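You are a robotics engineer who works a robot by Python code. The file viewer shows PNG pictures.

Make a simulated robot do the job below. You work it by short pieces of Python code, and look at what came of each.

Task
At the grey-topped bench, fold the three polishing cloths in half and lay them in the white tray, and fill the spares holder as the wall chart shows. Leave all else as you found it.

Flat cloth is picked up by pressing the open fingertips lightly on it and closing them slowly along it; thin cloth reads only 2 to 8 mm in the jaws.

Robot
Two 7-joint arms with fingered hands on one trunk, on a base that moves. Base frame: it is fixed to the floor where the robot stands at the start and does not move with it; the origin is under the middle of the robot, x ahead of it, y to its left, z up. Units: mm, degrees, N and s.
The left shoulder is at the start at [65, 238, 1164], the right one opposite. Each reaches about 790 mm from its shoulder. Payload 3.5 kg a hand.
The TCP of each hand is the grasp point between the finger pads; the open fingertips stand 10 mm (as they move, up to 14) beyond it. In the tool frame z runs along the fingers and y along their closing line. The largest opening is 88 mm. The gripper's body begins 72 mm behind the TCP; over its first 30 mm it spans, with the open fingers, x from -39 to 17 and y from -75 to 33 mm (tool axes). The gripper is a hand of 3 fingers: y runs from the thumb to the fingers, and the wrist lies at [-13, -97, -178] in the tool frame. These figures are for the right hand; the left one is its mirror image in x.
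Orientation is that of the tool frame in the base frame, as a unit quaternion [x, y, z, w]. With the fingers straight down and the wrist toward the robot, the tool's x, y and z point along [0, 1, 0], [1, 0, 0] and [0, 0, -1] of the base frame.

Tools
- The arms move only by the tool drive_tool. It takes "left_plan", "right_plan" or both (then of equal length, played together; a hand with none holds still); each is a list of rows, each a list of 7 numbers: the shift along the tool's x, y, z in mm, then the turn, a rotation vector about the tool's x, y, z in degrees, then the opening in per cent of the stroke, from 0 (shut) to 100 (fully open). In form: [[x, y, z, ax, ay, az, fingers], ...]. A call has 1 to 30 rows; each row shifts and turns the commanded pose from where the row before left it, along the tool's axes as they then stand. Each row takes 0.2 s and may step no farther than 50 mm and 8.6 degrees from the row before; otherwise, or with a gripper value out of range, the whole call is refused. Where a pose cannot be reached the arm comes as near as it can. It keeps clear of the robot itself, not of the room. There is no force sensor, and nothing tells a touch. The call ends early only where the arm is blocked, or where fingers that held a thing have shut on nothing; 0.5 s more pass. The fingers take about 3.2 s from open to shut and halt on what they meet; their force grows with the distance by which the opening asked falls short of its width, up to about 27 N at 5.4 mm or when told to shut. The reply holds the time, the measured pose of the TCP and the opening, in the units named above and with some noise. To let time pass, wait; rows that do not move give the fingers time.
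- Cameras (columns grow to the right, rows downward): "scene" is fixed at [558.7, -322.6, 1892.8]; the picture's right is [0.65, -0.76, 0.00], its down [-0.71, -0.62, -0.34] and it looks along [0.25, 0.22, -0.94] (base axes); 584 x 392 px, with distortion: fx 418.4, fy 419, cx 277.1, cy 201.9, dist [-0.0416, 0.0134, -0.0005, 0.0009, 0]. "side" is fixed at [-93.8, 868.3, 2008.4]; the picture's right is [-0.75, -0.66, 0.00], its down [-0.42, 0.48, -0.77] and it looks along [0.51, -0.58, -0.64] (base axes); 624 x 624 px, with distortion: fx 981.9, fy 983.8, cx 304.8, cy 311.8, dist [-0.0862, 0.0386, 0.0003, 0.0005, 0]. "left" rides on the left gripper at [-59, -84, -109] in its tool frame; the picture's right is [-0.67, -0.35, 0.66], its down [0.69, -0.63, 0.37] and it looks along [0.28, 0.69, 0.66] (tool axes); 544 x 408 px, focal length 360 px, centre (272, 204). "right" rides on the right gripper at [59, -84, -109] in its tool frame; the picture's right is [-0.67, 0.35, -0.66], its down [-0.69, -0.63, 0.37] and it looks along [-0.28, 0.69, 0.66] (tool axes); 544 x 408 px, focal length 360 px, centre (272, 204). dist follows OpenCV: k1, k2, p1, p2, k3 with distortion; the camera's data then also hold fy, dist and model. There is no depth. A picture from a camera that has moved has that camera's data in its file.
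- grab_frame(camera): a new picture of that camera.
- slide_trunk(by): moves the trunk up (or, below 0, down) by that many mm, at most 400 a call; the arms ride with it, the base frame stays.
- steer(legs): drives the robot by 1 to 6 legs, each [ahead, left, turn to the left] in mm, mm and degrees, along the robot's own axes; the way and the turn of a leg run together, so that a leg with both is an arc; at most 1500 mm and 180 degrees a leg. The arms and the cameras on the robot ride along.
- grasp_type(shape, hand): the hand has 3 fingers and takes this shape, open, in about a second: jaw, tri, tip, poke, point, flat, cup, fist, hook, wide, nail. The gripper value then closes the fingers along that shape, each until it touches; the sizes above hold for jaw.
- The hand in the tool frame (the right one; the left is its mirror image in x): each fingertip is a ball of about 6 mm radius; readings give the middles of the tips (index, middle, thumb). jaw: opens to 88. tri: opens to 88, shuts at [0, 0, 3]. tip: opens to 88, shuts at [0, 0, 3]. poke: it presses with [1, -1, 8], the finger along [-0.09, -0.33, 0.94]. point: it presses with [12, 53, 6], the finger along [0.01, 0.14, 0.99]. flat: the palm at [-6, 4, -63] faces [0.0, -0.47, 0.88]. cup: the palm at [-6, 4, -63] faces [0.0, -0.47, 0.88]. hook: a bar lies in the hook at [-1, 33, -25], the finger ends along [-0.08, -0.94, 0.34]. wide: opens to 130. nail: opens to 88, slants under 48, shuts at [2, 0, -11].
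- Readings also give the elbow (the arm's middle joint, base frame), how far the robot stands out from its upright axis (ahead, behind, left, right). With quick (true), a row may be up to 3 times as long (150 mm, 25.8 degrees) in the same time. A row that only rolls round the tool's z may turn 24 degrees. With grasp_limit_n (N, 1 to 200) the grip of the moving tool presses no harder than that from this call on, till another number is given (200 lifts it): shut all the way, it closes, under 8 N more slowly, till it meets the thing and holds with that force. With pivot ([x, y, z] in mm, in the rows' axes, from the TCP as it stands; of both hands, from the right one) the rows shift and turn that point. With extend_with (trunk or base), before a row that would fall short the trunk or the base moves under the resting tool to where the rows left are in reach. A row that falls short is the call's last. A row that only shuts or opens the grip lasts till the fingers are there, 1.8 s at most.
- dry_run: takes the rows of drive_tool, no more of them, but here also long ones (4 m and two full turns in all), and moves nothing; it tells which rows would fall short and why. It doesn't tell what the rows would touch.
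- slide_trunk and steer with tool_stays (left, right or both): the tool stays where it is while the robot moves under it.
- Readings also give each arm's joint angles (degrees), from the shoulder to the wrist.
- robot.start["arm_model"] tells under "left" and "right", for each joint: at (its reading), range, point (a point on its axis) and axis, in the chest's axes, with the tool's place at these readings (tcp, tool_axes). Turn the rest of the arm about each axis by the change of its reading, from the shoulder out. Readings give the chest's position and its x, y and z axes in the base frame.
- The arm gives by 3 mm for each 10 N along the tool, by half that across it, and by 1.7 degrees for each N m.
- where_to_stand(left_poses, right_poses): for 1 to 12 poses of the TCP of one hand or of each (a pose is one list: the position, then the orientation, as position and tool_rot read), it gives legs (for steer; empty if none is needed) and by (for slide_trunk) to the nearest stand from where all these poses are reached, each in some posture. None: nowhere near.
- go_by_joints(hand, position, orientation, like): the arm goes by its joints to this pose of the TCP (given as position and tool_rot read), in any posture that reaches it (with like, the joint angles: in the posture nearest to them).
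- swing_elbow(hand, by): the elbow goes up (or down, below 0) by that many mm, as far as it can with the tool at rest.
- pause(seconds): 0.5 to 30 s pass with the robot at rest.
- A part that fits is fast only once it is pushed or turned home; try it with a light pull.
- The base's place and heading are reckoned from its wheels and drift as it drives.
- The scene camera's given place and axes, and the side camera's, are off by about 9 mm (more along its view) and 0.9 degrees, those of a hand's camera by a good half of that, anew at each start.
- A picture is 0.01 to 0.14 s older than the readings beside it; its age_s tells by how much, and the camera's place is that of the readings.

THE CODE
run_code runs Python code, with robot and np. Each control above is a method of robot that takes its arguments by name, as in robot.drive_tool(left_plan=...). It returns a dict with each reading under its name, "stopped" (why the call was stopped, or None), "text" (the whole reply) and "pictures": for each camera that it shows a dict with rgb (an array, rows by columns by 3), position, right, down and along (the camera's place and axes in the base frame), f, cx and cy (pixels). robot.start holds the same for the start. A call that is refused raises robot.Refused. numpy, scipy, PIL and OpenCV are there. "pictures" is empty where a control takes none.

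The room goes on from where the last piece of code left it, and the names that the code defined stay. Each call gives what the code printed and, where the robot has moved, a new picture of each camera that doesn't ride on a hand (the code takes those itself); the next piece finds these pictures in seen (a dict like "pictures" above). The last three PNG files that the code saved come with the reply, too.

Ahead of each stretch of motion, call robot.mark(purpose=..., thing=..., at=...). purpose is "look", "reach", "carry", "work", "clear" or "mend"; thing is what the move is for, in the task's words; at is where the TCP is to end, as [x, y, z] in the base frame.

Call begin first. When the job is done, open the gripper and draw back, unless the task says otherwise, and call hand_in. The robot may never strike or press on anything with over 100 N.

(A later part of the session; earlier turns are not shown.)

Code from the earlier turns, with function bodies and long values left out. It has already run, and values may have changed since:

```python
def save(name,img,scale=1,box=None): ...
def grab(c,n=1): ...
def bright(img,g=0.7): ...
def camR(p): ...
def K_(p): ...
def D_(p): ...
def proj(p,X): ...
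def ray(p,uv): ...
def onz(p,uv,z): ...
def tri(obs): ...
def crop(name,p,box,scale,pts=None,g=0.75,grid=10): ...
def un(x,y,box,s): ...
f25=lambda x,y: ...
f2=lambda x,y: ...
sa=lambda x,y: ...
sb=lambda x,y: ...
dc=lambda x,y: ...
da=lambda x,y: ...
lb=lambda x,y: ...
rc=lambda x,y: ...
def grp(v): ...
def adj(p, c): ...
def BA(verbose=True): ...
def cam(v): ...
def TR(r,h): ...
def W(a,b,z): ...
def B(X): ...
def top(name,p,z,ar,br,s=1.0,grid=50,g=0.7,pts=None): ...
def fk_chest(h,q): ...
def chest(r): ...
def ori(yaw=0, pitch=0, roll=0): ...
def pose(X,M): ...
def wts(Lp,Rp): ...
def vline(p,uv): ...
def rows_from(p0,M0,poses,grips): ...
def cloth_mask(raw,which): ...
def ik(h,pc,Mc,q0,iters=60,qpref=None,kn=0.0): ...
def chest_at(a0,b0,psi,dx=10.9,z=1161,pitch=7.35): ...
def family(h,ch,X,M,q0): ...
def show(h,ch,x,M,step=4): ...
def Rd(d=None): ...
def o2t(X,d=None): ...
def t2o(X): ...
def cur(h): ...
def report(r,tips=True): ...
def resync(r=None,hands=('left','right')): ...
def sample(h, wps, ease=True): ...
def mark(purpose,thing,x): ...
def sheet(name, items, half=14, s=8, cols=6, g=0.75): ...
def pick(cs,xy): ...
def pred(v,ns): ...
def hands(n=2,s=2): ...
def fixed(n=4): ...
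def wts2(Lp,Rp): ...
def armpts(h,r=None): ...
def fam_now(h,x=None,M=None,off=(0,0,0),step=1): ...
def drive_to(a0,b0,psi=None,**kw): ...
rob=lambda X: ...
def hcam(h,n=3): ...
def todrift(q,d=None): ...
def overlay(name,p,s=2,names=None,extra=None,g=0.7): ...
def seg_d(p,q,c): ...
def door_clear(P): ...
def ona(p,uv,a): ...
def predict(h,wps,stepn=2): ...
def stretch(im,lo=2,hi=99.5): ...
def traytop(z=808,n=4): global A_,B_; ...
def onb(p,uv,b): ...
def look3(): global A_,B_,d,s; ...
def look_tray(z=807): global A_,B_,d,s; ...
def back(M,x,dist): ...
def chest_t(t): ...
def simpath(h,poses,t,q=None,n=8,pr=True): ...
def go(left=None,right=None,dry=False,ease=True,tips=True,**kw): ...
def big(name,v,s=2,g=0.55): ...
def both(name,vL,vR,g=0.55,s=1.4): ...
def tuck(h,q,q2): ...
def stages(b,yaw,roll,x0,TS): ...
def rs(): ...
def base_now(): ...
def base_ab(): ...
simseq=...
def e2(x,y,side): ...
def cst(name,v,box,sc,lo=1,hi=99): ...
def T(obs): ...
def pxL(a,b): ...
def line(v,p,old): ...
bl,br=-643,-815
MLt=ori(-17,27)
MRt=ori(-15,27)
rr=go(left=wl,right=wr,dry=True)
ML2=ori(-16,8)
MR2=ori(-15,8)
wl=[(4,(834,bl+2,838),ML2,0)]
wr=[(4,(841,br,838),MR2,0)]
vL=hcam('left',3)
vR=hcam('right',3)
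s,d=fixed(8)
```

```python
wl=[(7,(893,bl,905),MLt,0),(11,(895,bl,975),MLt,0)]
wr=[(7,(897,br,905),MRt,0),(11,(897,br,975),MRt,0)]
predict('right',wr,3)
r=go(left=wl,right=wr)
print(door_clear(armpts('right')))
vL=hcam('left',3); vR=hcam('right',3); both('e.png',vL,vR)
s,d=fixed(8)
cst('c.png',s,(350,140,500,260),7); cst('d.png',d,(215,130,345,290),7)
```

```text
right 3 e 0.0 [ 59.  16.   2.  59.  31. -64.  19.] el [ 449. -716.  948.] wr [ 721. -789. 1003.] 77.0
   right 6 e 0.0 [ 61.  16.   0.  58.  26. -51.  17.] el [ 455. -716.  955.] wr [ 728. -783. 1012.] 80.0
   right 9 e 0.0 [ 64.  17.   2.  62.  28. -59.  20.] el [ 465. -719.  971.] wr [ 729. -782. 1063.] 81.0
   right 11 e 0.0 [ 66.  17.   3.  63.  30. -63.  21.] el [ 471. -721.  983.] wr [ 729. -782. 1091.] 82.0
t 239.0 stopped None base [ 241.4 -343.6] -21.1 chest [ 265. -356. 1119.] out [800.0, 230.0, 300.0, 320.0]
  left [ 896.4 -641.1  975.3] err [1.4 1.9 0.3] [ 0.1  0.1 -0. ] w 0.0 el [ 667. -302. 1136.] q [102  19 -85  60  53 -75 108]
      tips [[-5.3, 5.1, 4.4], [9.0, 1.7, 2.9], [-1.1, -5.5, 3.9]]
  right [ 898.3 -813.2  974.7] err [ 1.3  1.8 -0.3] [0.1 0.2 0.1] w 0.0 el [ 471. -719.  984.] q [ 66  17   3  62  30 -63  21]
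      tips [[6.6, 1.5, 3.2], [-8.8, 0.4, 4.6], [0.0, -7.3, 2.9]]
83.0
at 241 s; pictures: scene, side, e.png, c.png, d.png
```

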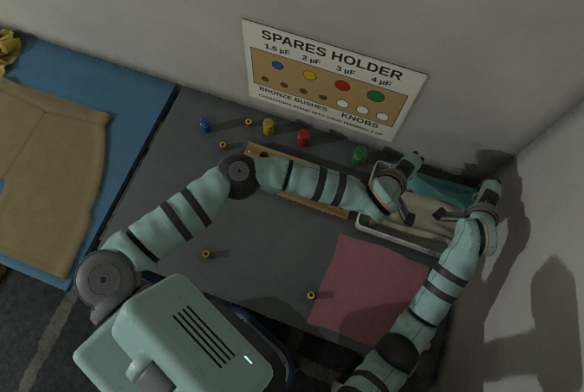

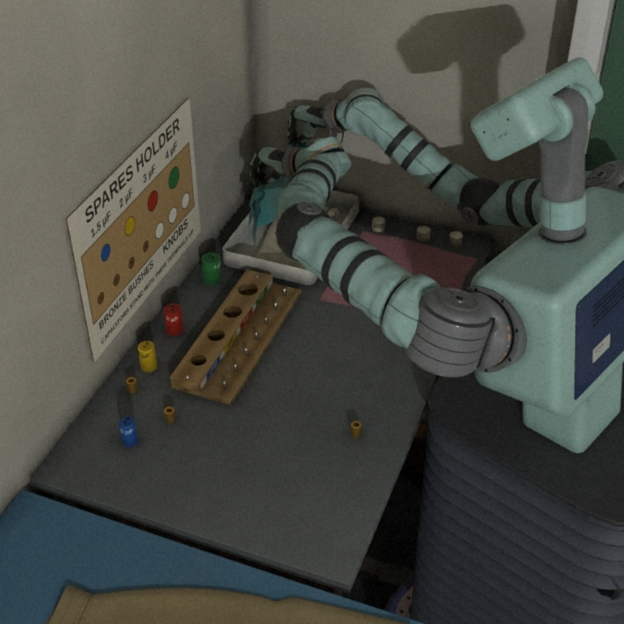

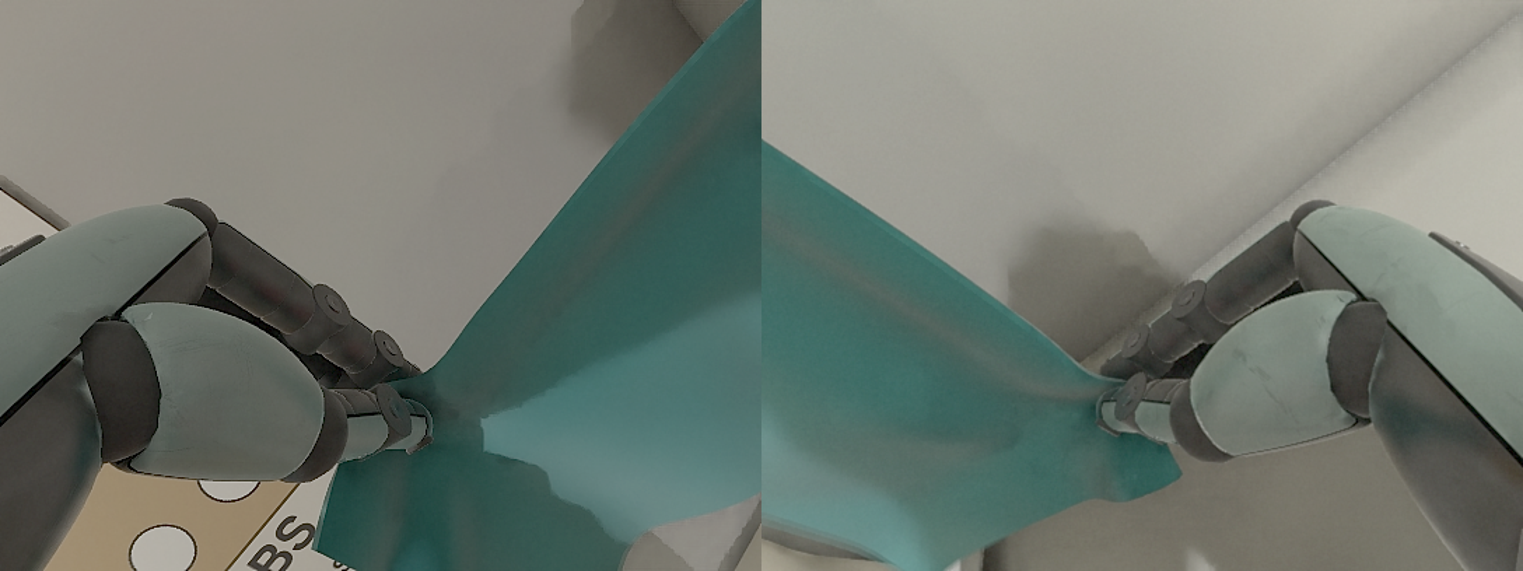

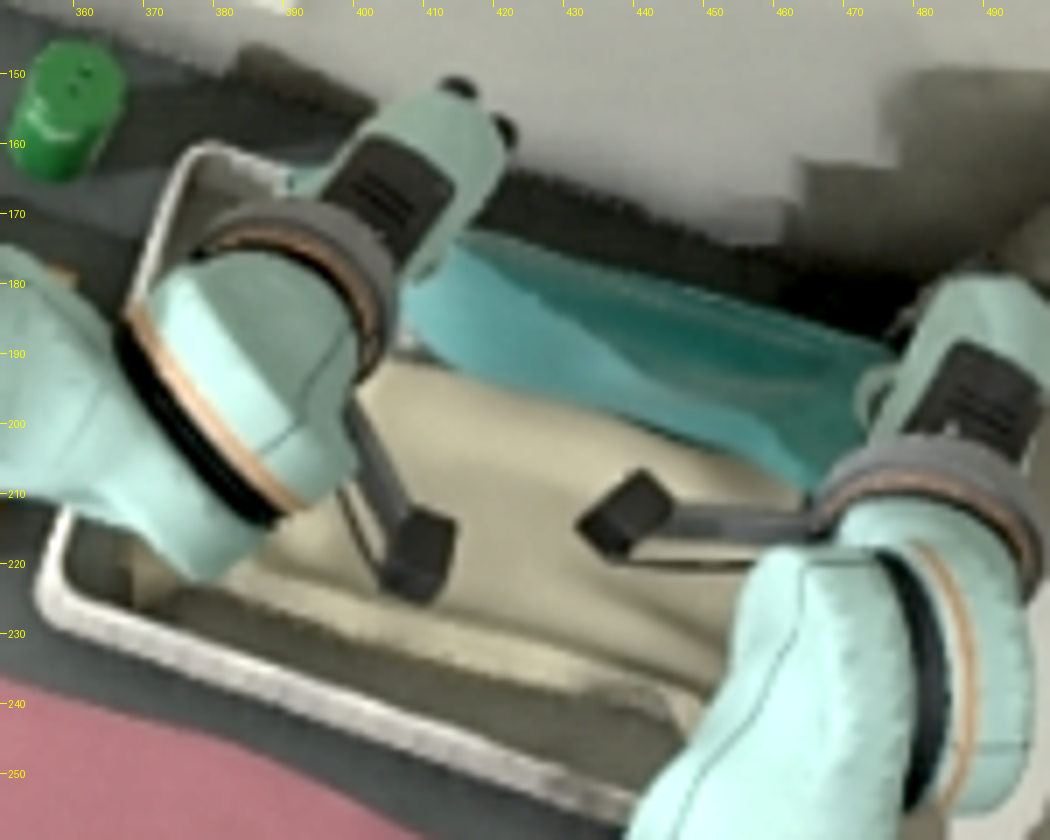

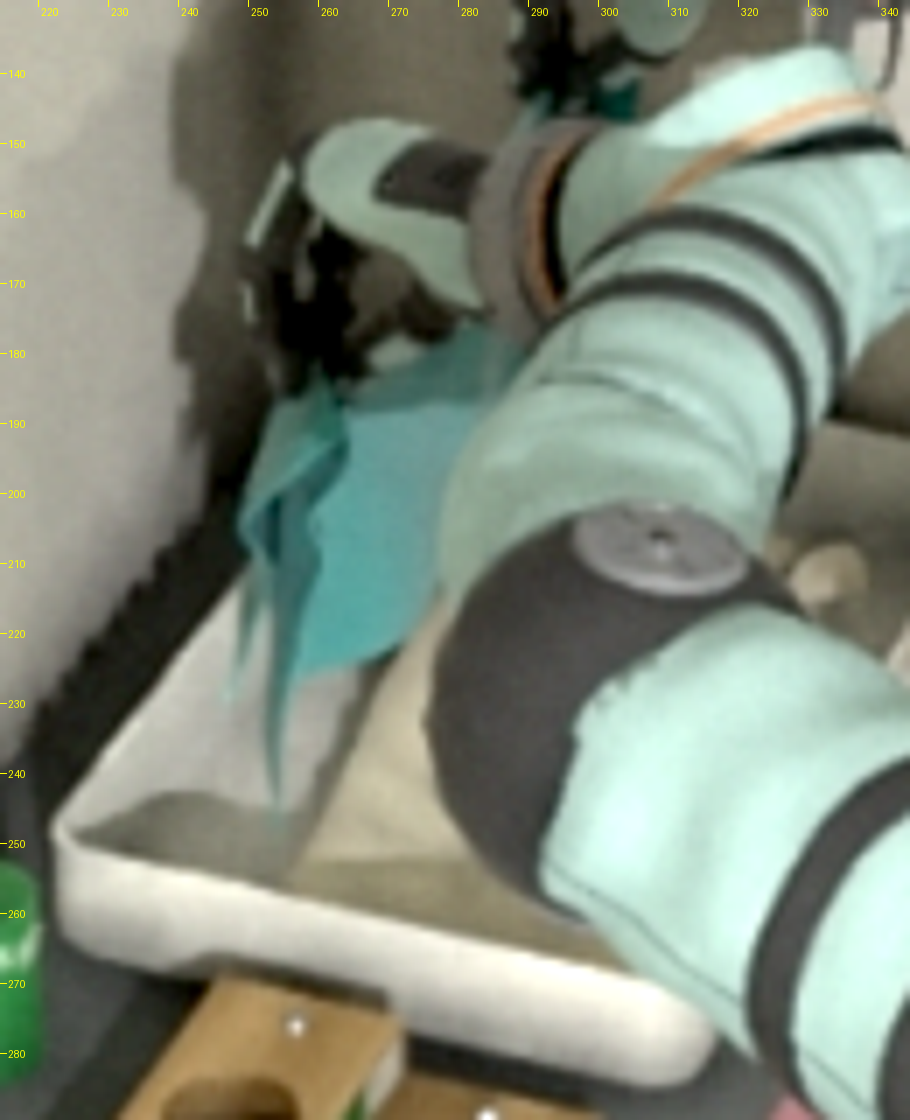

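```python
for nm,p in (('short corner',(247,230)),('long corner',(254,249))):
    print(nm,[onb(d,p,b).round(0).tolist() for b in (-600,-610,-620)])
for p in ((257,226),(268,223.5),(274,218)):
    print('side edge',[ona(d,p,a).round(0).tolist() for a in (890,900,910,920)])
for p in ((407,185),(412,191),(422,194.5),(440,199.5),(455,205),(464,210)):
    print('scene',[ona(s,p,a).round(0).tolist() for a in (890,900,910,920)])
for p in ((620,570),(640,532),(700,518),(760,495)):
    print('L',[ona(vL,e2(*p,'L'),a).round(0).tolist() for a in (890,900,910,920)])
for p in ((765,530),(830,545),(885,563)):
    print('R',[ona(vR,e2(*p,'R'),a).round(0).tolist() for a in (890,900,910,920)])
top('c.png',s,812,(740,980),(-890,-550),3,20,0.55)
```

```text
short corner [[906.0, -600.0, 884.0], [911.0, -610.0, 876.0], [916.0, -620.0, 868.0]]
long corner [[893.0, -600.0, 841.0], [897.0, -610.0, 833.0], [902.0, -620.0, 825.0]]
side edge [[890.0, -613.0, 889.0], [900.0, -635.0, 872.0], [910.0, -657.0, 856.0], [920.0, -678.0, 839.0]]
side edge [[890.0, -667.0, 860.0], [900.0, -690.0, 843.0], [910.0, -713.0, 826.0], [920.0, -735.0, 809.0]]
side edge [[890.0, -699.0, 853.0], [900.0, -722.0, 836.0], [910.0, -745.0, 819.0], [920.0, -768.0, 802.0]]
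scene [[890.0, -667.0, 880.0], [900.0, -671.0, 860.0], [910.0, -674.0, 839.0], [920.0, -678.0, 818.0]]
scene [[890.0, -688.0, 856.0], [900.0, -692.0, 834.0], [910.0, -696.0, 813.0], [920.0, -700.0, 792.0]]
scene [[890.0, -716.0, 855.0], [900.0, -720.0, 834.0], [910.0, -725.0, 813.0], [920.0, -729.0, 791.0]]
scene [[890.0, -762.0, 861.0], [900.0, -767.0, 840.0], [910.0, -773.0, 819.0], [920.0, -778.0, 798.0]]
scene [[890.0, -803.0, 859.0], [900.0, -809.0, 838.0], [910.0, -816.0, 817.0], [920.0, -822.0, 795.0]]
scene [[890.0, -832.0, 848.0], [900.0, -839.0, 826.0], [910.0, -845.0, 805.0], [920.0, -852.0, 784.0]]
L [[890.0, -643.0, 876.0], [900.0, -641.0, 863.0], [910.0, -639.0, 850.0], [920.0, -637.0, 838.0]]
L [[890.0, -656.0, 880.0], [900.0, -656.0, 867.0], [910.0, -655.0, 855.0], [920.0, -654.0, 842.0]]
L [[890.0, -673.0, 863.0], [900.0, -673.0, 850.0], [910.0, -674.0, 836.0], [920.0, -674.0, 822.0]]
L [[890.0, -692.0, 849.0], [900.0, -694.0, 834.0], [910.0, -696.0, 819.0], [920.0, -698.0, 804.0]]
R [[890.0, -765.0, 861.0], [900.0, -769.0, 844.0], [910.0, -774.0, 827.0], [920.0, -778.0, 810.0]]
R [[890.0, -784.0, 864.0], [900.0, -790.0, 847.0], [910.0, -797.0, 830.0], [920.0, -803.0, 813.0]]
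R [[890.0, -804.0, 863.0], [900.0, -812.0, 846.0], [910.0, -821.0, 829.0], [920.0, -829.0, 812.0]]
at 241 s; pictures: c.png
```

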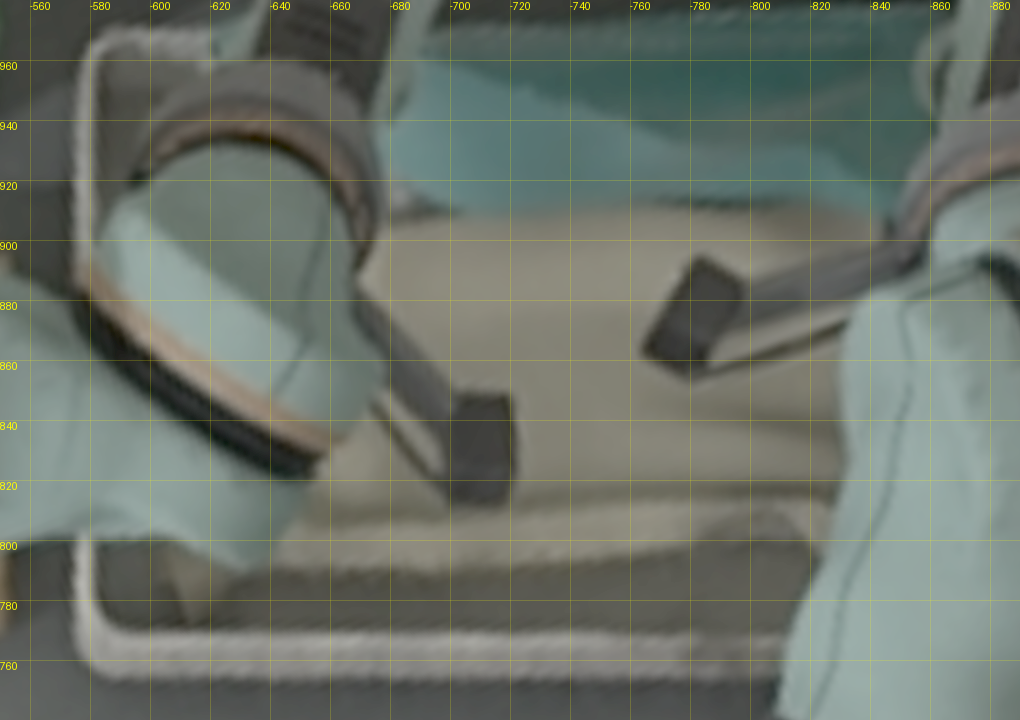

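```python
bl,br=-638,-810
for pe in (8,2):
    simseq('right',[(None,(900,br,958),MRt),(None,(890,br,932),MRt),(None,(812,br,838),ori(-15,pe)),(None,(800,br,838),ori(-15,pe)),(None,(812,br,890),ori(-15,pe))])
simseq('left',[(None,(900,bl,958),MLt),(None,(890,bl,932),MLt),(None,(812,bl,838),ori(-16,2))])
wl=[(3,(899,bl,958),MLt,0),(6,(890,bl,935),MLt,0)]
wr=[(3,(900,br,958),MRt,0),(6,(890,br,935),MRt,0)]
r=go(left=wl,right=wr)
vL=hcam('left',3); vR=hcam('right',3); both('e.png',vL,vR)
s,d=fixed(8)
cst('d.png',d,(220,170,310,275),9)
```

```text
right [ 900. -810.  958.] e 0.0 [ 66.  17.   2.  60.  28. -59.  20.] el [ 471. -717.  979.] wr [ 735. -779. 1072.] 83.0
   right [ 890. -810.  932.] e 0.0 [ 62.  16.   2.  63.  27. -58.  20.] el [ 459. -717.  960.] wr [ 725. -779. 1046.] 81.0
   right [ 812. -810.  838.] e 0.0 [ 53.  15.   4.  70.  36. -79.  23.] el [ 427. -716.  921.] wr [ 692. -791. 1001.] 69.0
   right [ 800. -810.  838.] e 0.0 [ 51.  15.   5.  74.  37. -81.  24.] el [ 417. -716.  913.] wr [ 680. -791. 1001.] 65.0
   right [ 812. -810.  890.] e 0.0 [ 56.  16.   6.  73.  39. -89.  26.] el [ 440. -718.  937.] wr [ 692. -791. 1053.] 65.0
   right [ 900. -810.  958.] e 0.0 [ 66.  17.   2.  60.  28. -59.  20.] el [ 471. -717.  979.] wr [ 735. -779. 1072.] 83.0
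   right [ 890. -810.  932.] e 0.0 [ 62.  16.   2.  63.  27. -58.  20.] el [ 459. -717.  960.] wr [ 725. -779. 1046.] 81.0
   right [ 812. -810.  838.] e 0.0 [ 57.  15.   5.  64.  38. -85.  24.] el [ 443. -716.  939.] wr [ 709. -796. 1012.] 76.0
   right [ 800. -810.  838.] e 0.0 [ 55.  15.   6.  68.  38. -87.  25.] el [ 434. -715.  929.] wr [ 697. -796. 1012.] 72.0
   right [ 812. -810.  890.] e 0.0 [ 61.  16.   7.  68.  41. -94.  28.] el [ 455. -717.  955.] wr [ 709. -796. 1064.] 73.0
   left [ 900. -638.  958.] e 0.0 [100.  18. -86.  58.  50. -72. 109.] el [ 669. -305. 1124.] wr [ 744. -577. 1072.] 
   left [ 890. -638.  932.] e 0.0 [ 98.  17. -87.  59.  48. -73. 112.] el [ 668. -305. 1111.] wr [ 734. -577. 1046.] 
   left [ 812. -638.  838.] e 0.0 [ 93.  10. -83.  53.  70. -77. 101.] el [ 651. -325. 1076.] wr [ 716. -597. 1012.] 
t 242.2 stopped None base [ 241.4 -343.6] -21.1 chest [ 265. -356. 1119.] out [800.0, 230.0, 300.0, 330.0]
  left [ 890.9 -636.5  934.6] err [ 0.9  1.5 -0.4] [ 0.1 -0.   0.1] w 0.0 el [ 668. -299. 1113.] q [ 98  18 -86  61  48 -75 112]
      tips [[-5.3, 5.1, 4.4], [9.0, 1.7, 2.9], [-1.1, -5.5, 3.9]]
  right [ 891.7 -808.3  934.9] err [ 1.7  1.7 -0.1] [ 0.1  0.1 -0.1] w 0.0 el [ 458. -715.  961.] q [ 62  16   2  64  27 -59  20]
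      tips [[6.6, 1.5, 3.2], [-8.8, 0.4, 4.6], [0.0, -7.3, 2.9]]
at 243 s; pictures: scene, side, e.png, d.png
```

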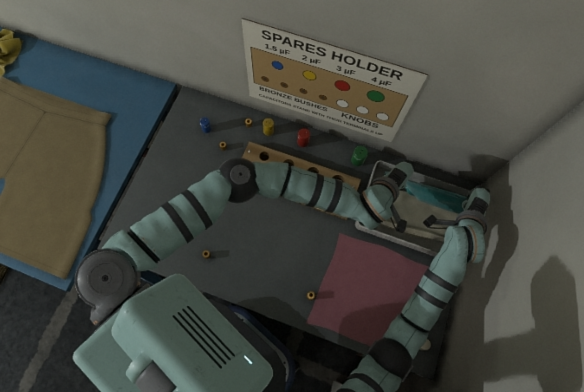

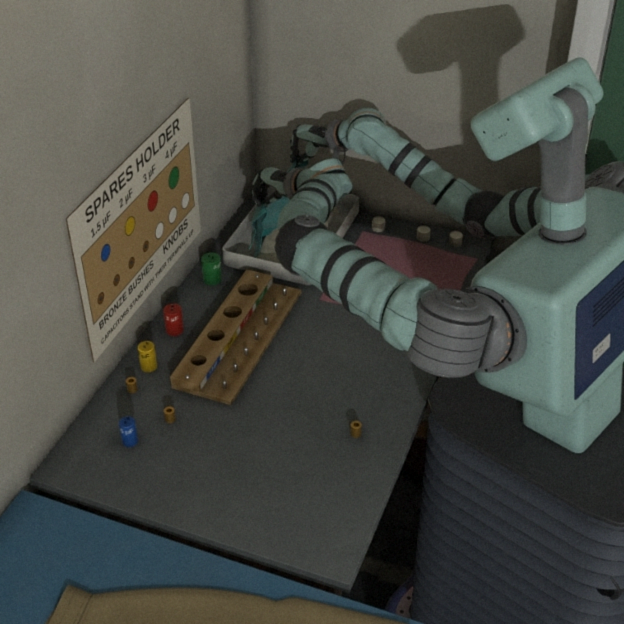

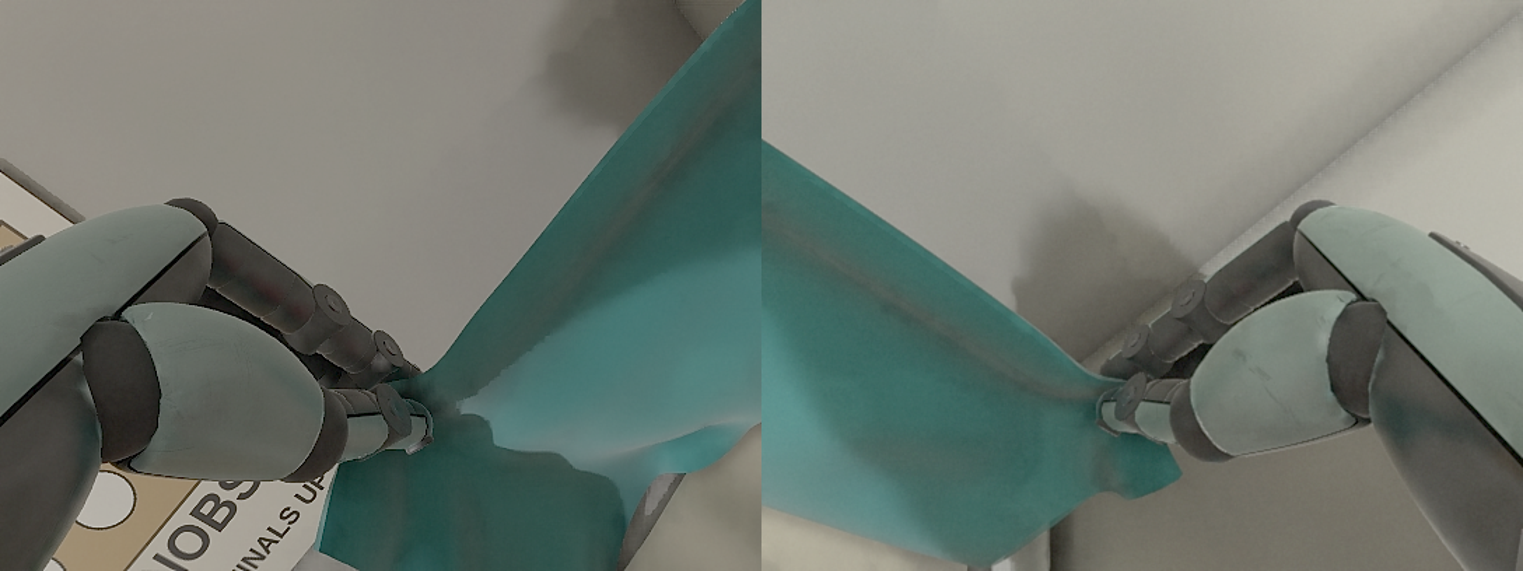

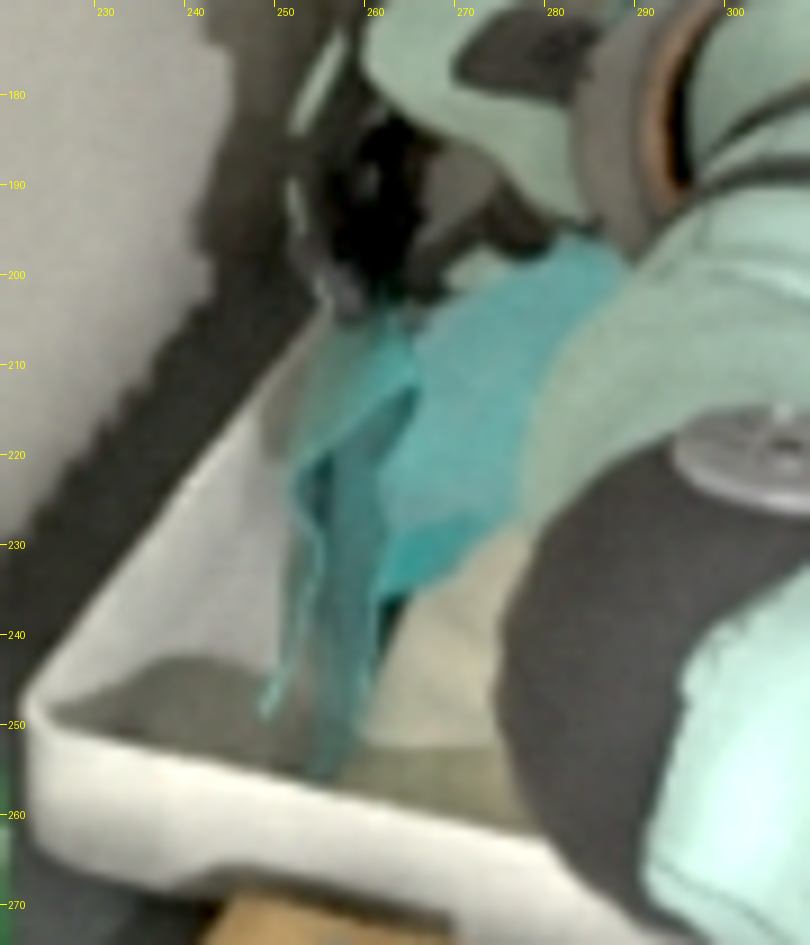

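```python
wl=[(3,(902,bl,960),MLt,0),(7,(864,bl,941),MLt,0)]
wr=[(3,(900,br,958),MRt,0),(7,(868,br,941),MRt,0)]
r=go(left=wl,right=wr)
print(door_clear(armpts('right')))
vL=hcam('left',3); vR=hcam('right',3); both('e.png',vL,vR)
s,d=fixed(8)
cst('d.png',d,(220,170,310,275),9); top('c.png',s,818,(740,980),(-890,-550),3,20,0.55)
```

```text
t 244.6 stopped None base [ 241.5 -343.7] -21.1 chest [ 264. -356. 1120.] out [780.0, 230.0, 300.0, 330.0]
  left [ 864.4 -636.3  940.5] err [ 0.4  1.7 -0.5] [ 0.1 -0.   0.1] w 0.0 el [ 671. -294. 1118.] q [ 98  19 -86  68  50 -82 117]
      tips [[-5.3, 5.1, 4.4], [9.0, 1.7, 2.9], [-1.1, -5.5, 3.9]]
  right [ 869.4 -808.5  941. ] err [1.4 1.5 0. ] [ 0.1  0.  -0.1] w 0.0 el [ 444. -717.  945.] q [ 58  16   3  72  29 -65  22]
      tips [[6.6, 1.5, 3.2], [-8.8, 0.4, 4.6], [0.0, -7.3, 2.9]]
75.0
at 245 s; pictures: scene, side, e.png, d.png, c.png
```

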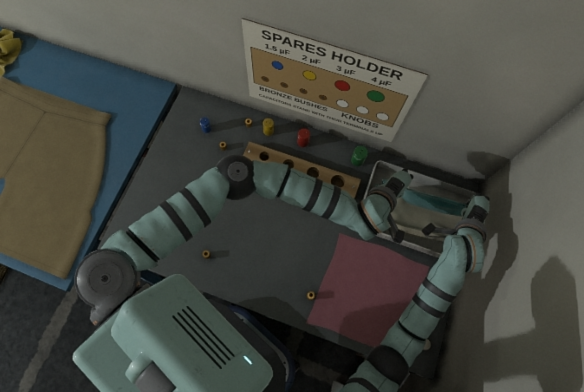

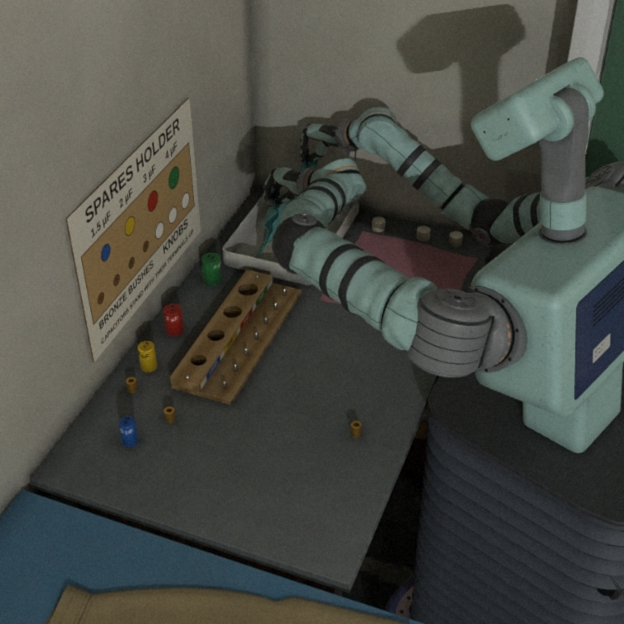

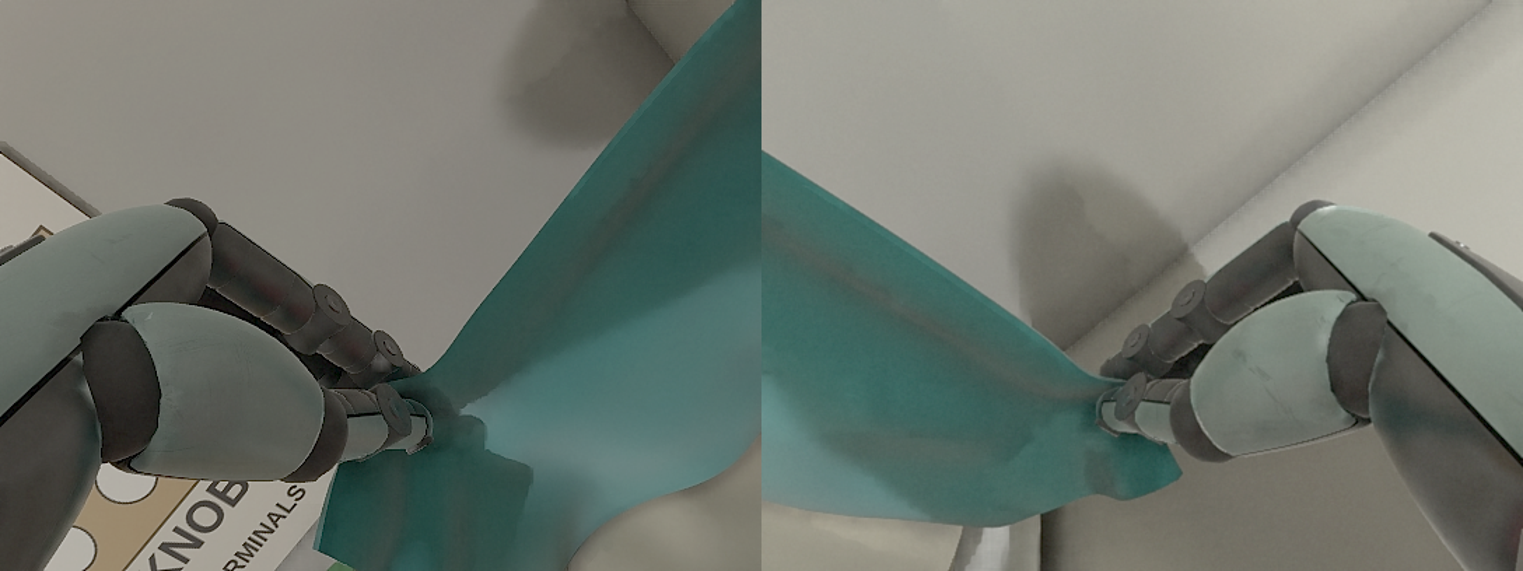

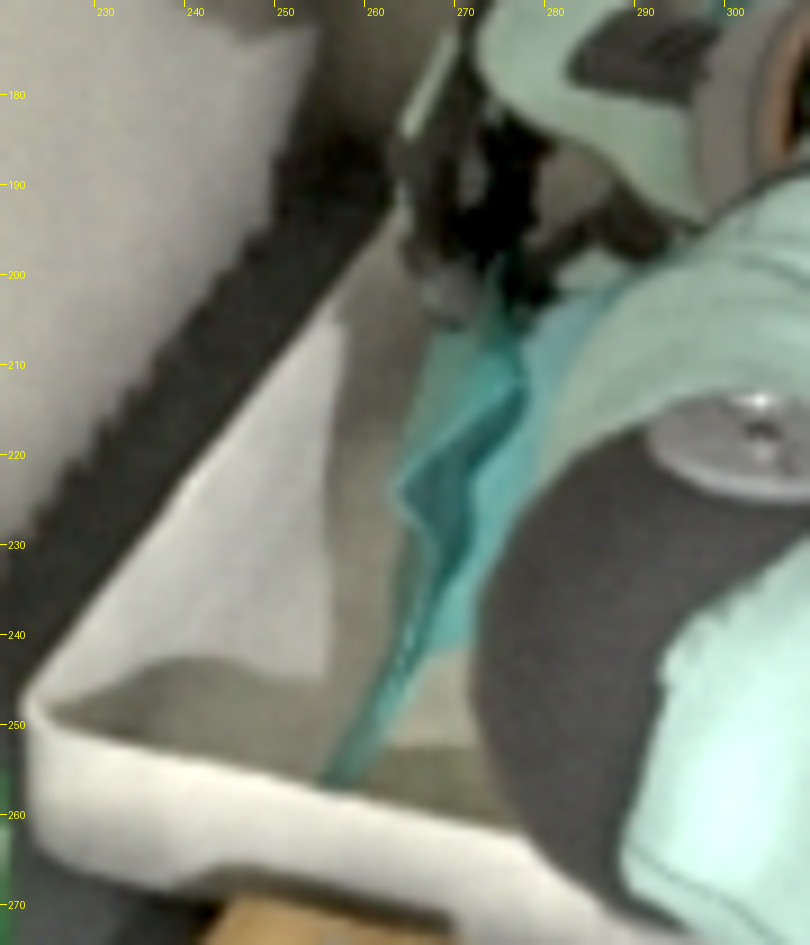

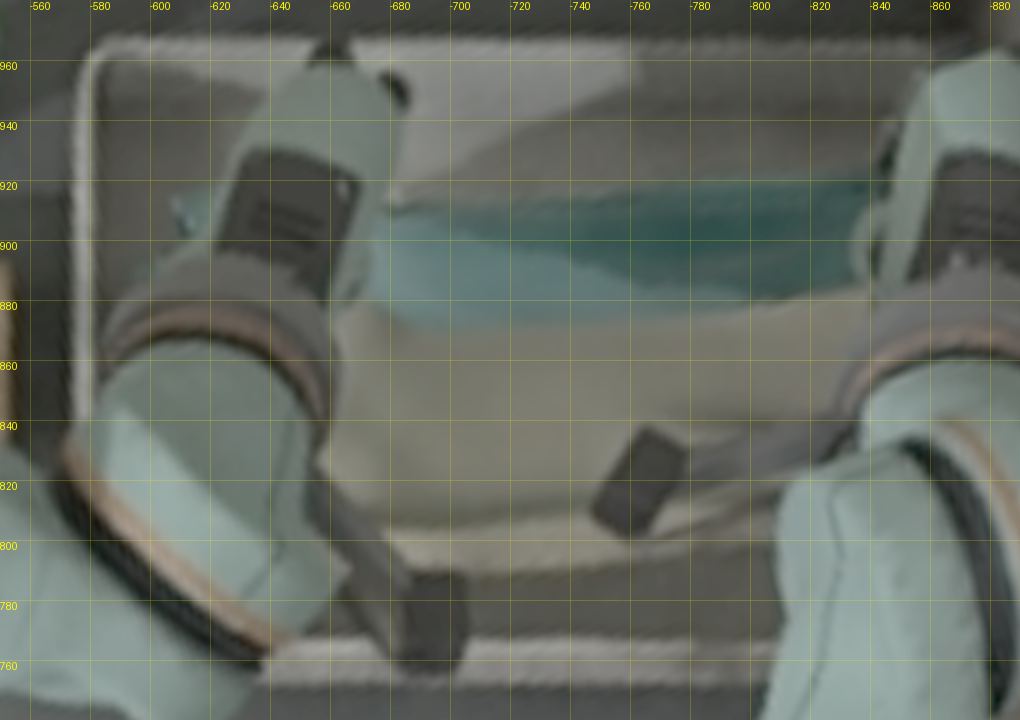

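```python
ML2=ori(-16,3); MR2=ori(-15,3)
wl=[(3,(882,bl,938),MLt,0),(5,(880,bl,926),MLt,0),(16,(803,bl,839),ML2,0)]
wr=[(3,(888,br,939),MRt,0),(5,(886,br,927),MRt,0),(16,(809,br,839),MR2,0)]
predict('right',wr,3)
r=go(left=wl,right=wr)
print(door_clear(armpts('right')))
vL=hcam('left',3); vR=hcam('right',3); both('e.png',vL,vR)
s,d=fixed(8)
cst('d.png',d,(220,190,320,280),9); top('c.png',s,818,(740,980),(-890,-550),3,20,0.55)
```

```text
right 3 e 0.0 [ 62.  16.   2.  65.  28. -60.  20.] el [ 458. -717.  960.] wr [ 721. -778. 1057.] 80.0
   right 6 e 0.0 [ 59.  16.   2.  65.  28. -59.  20.] el [ 451. -717.  950.] wr [ 717. -778. 1039.] 78.0
   right 9 e 0.0 [ 57.  16.   3.  67.  31. -66.  21.] el [ 444. -716.  941.] wr [ 709. -782. 1028.] 75.0
   right 12 e 0.0 [ 56.  16.   4.  68.  35. -78.  23.] el [ 439. -716.  936.] wr [ 704. -789. 1022.] 74.0
   right 15 e 0.0 [ 56.  15.   5.  67.  38. -85.  24.] el [ 439. -716.  935.] wr [ 703. -794. 1016.] 74.0
   right 16 e 0.0 [ 56.  15.   5.  67.  38. -86.  25.] el [ 439. -716.  935.] wr [ 703. -794. 1016.] 74.0
t 248.6 stopped None base [ 241.4 -343.6] -21.1 chest [ 264. -357. 1120.] out [730.0, 230.0, 300.0, 330.0]
  left [ 804.3 -636.6  838.5] err [ 1.3  1.4 -0.5] [ 0.2 -0.2 -0.1] w 0.0 el [ 653. -317. 1075.] q [ 92  12 -82  58  68 -81 105]
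      tips [[-5.3, 5.1, 4.4], [8.8, 2.2, 3.3], [-1.7, -5.0, 3.0]]
  right [ 810.6 -808.8  838.3] err [ 1.6  1.2 -0.7] [-0.4 -0.1 -0.1] w 0.0 el [ 436. -713.  933.] q [ 56  15   5  67  37 -85  24]
      tips [[6.6, 1.5, 3.2], [-9.8, -0.7, 3.6], [-0.1, -7.3, 3.9]]
74.0
at 249 s; pictures: scene, side, e.png, d.png, c.png
```

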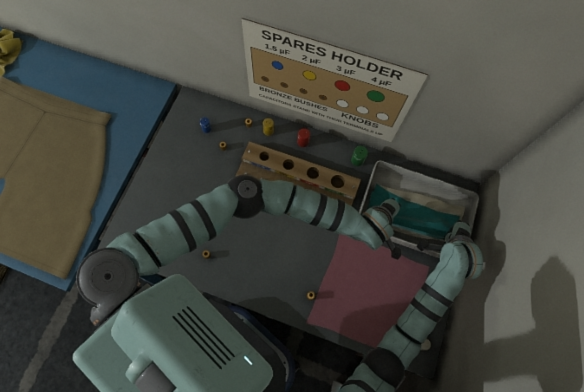

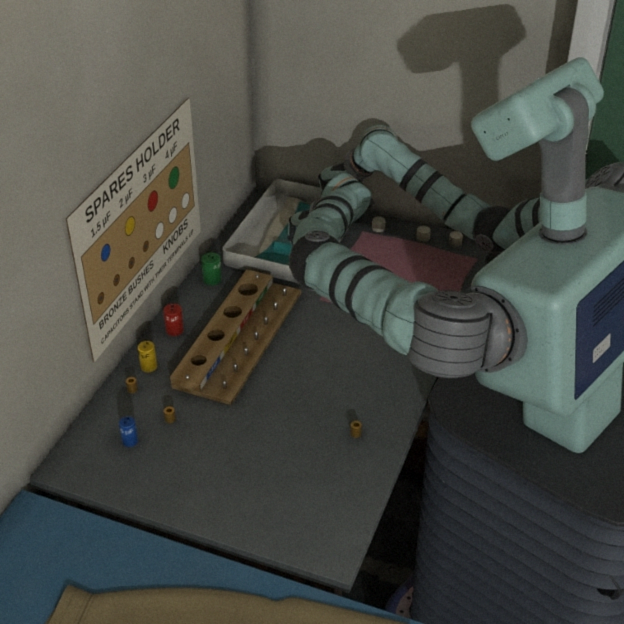

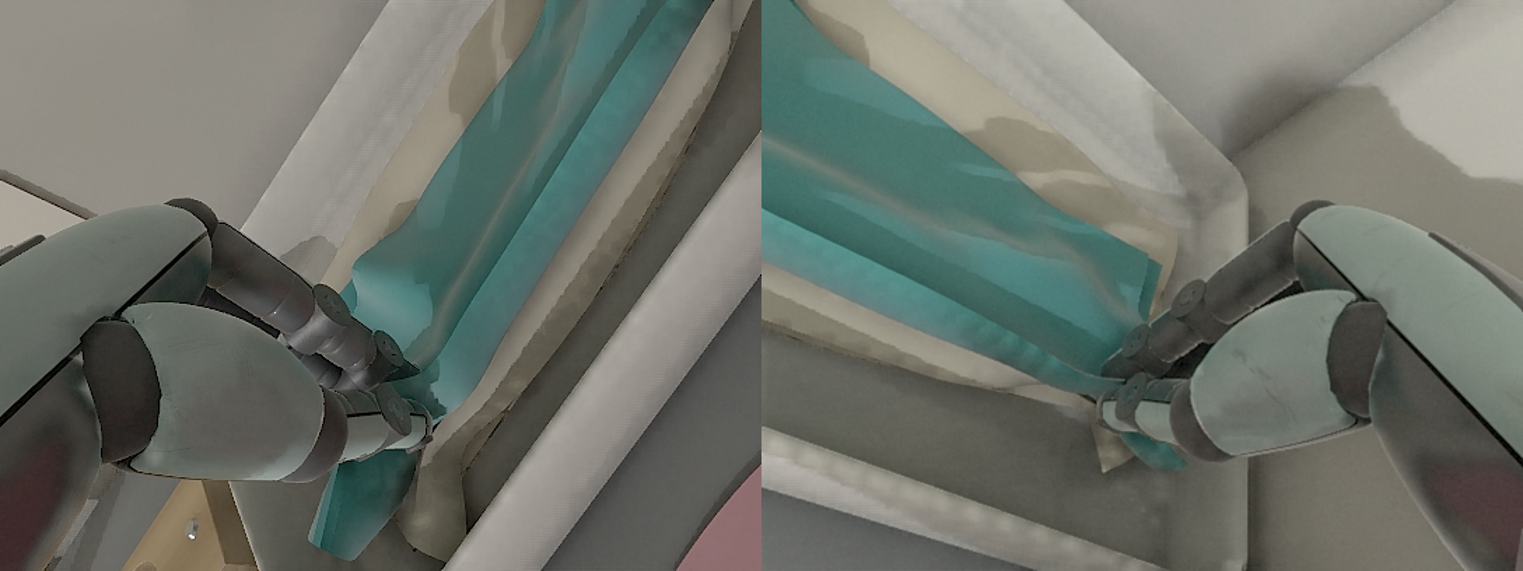

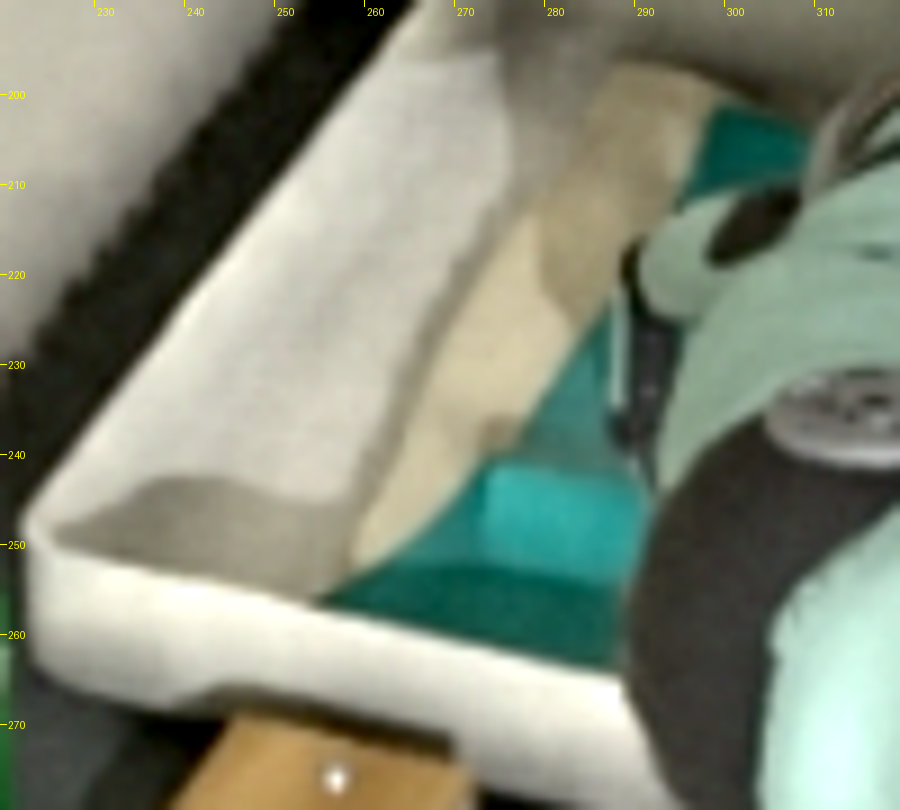

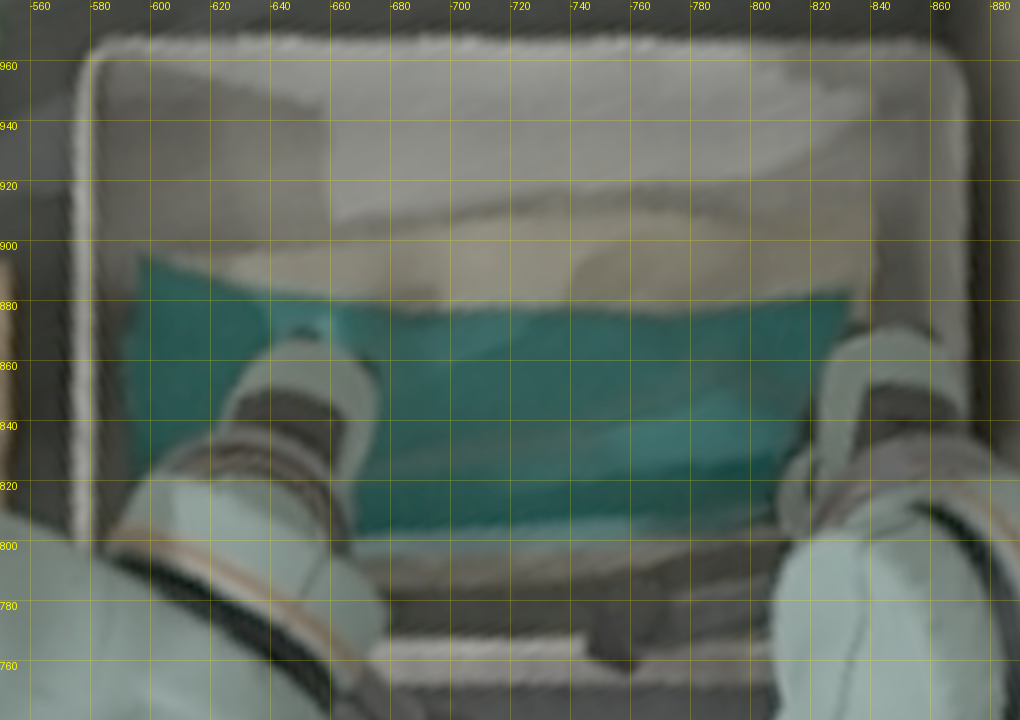

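```python
bl,br=-640,-812
wl=[(7,(868,bl,925),ori(-17,22),0),(11,(905,bl,975),MLt,0),(14,(927,bl,962),MLt,0),(16,(926,bl,945),MLt,0),(19,(898,bl,931),MLt,0)]
wr=[(7,(872,br,925),ori(-15,22),0),(11,(905,br,975),MRt,0),(14,(927,br,962),MRt,0),(16,(926,br,945),MRt,0),(19,(901,br,932),MRt,0)]
predict('right',wr,3)
rr=go(left=wl,right=wr,dry=True)
if rr['text'].startswith('every'):
    r=go(left=wl,right=wr)
    print(door_clear(armpts('right')))
    vL=hcam('left',3); vR=hcam('right',3); both('e.png',vL,vR)
    s,d=fixed(8)
    cst('d.png',d,(220,170,310,275),9); top('c.png',s,818,(740,980),(-890,-550),3,20,0.55)
```

```text
right 3 e 0.0 [ 56.  15.   5.  69.  36. -80.  24.] el [ 439. -716.  936.] wr [ 702. -790. 1026.] 74.0
   right 6 e 0.0 [ 59.  16.   3.  68.  32. -70.  22.] el [ 449. -718.  948.] wr [ 710. -784. 1048.] 76.0
   right 9 e 0.0 [ 64.  17.   3.  65.  30. -65.  21.] el [ 465. -719.  971.] wr [ 724. -780. 1077.] 81.0
   right 12 e 0.0 [ 69.  17.   2.  56.  28. -59.  20.] el [ 481. -716.  997.] wr [ 746. -779. 1089.] 88.0
   right 15 e 0.0 [ 71.  16.   1.  49.  27. -52.  18.] el [ 487. -713. 1005.] wr [ 759. -779. 1070.] 92.0
   right 18 e 0.0 [ 65.  16.   1.  57.  27. -54.  19.] el [ 469. -715.  976.] wr [ 739. -779. 1050.] 85.0
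   right 19 e 0.0 [ 63.  16.   1.  60.  27. -56.  19.] el [ 464. -716.  968.] wr [ 733. -779. 1048.] 83.0
left max step 20.4 3.6
right max step 20.2 3.6
every row is in reach
t 252.8 stopped None base [ 241.4 -343.6] -21.1 chest [ 265. -357. 1120.] out [810.0, 230.0, 300.0, 320.0]
  left [ 899.5 -638.5  931.6] err [1.5 1.5 0.6] [ 0.1 -0.3 -0. ] w 0.0 el [ 666. -304. 1111.] q [ 98  17 -87  58  47 -72 111]
      tips [[-5.3, 5.1, 4.4], [9.1, 2.5, 3.2], [-1.7, -5.0, 3.0]]
  right [ 902.7 -811.2  931.9] err [ 1.7  0.8 -0.1] [-0.2 -0.1  0.1] w 0.0 el [ 465. -714.  971.] q [ 64  16   1  59  27 -55  19]
      tips [[6.6, 1.5, 3.2], [-9.2, 0.2, 3.9], [-0.1, -7.3, 3.9]]
84.0
at 253 s; pictures: scene, side, e.png, d.png, c.png
```

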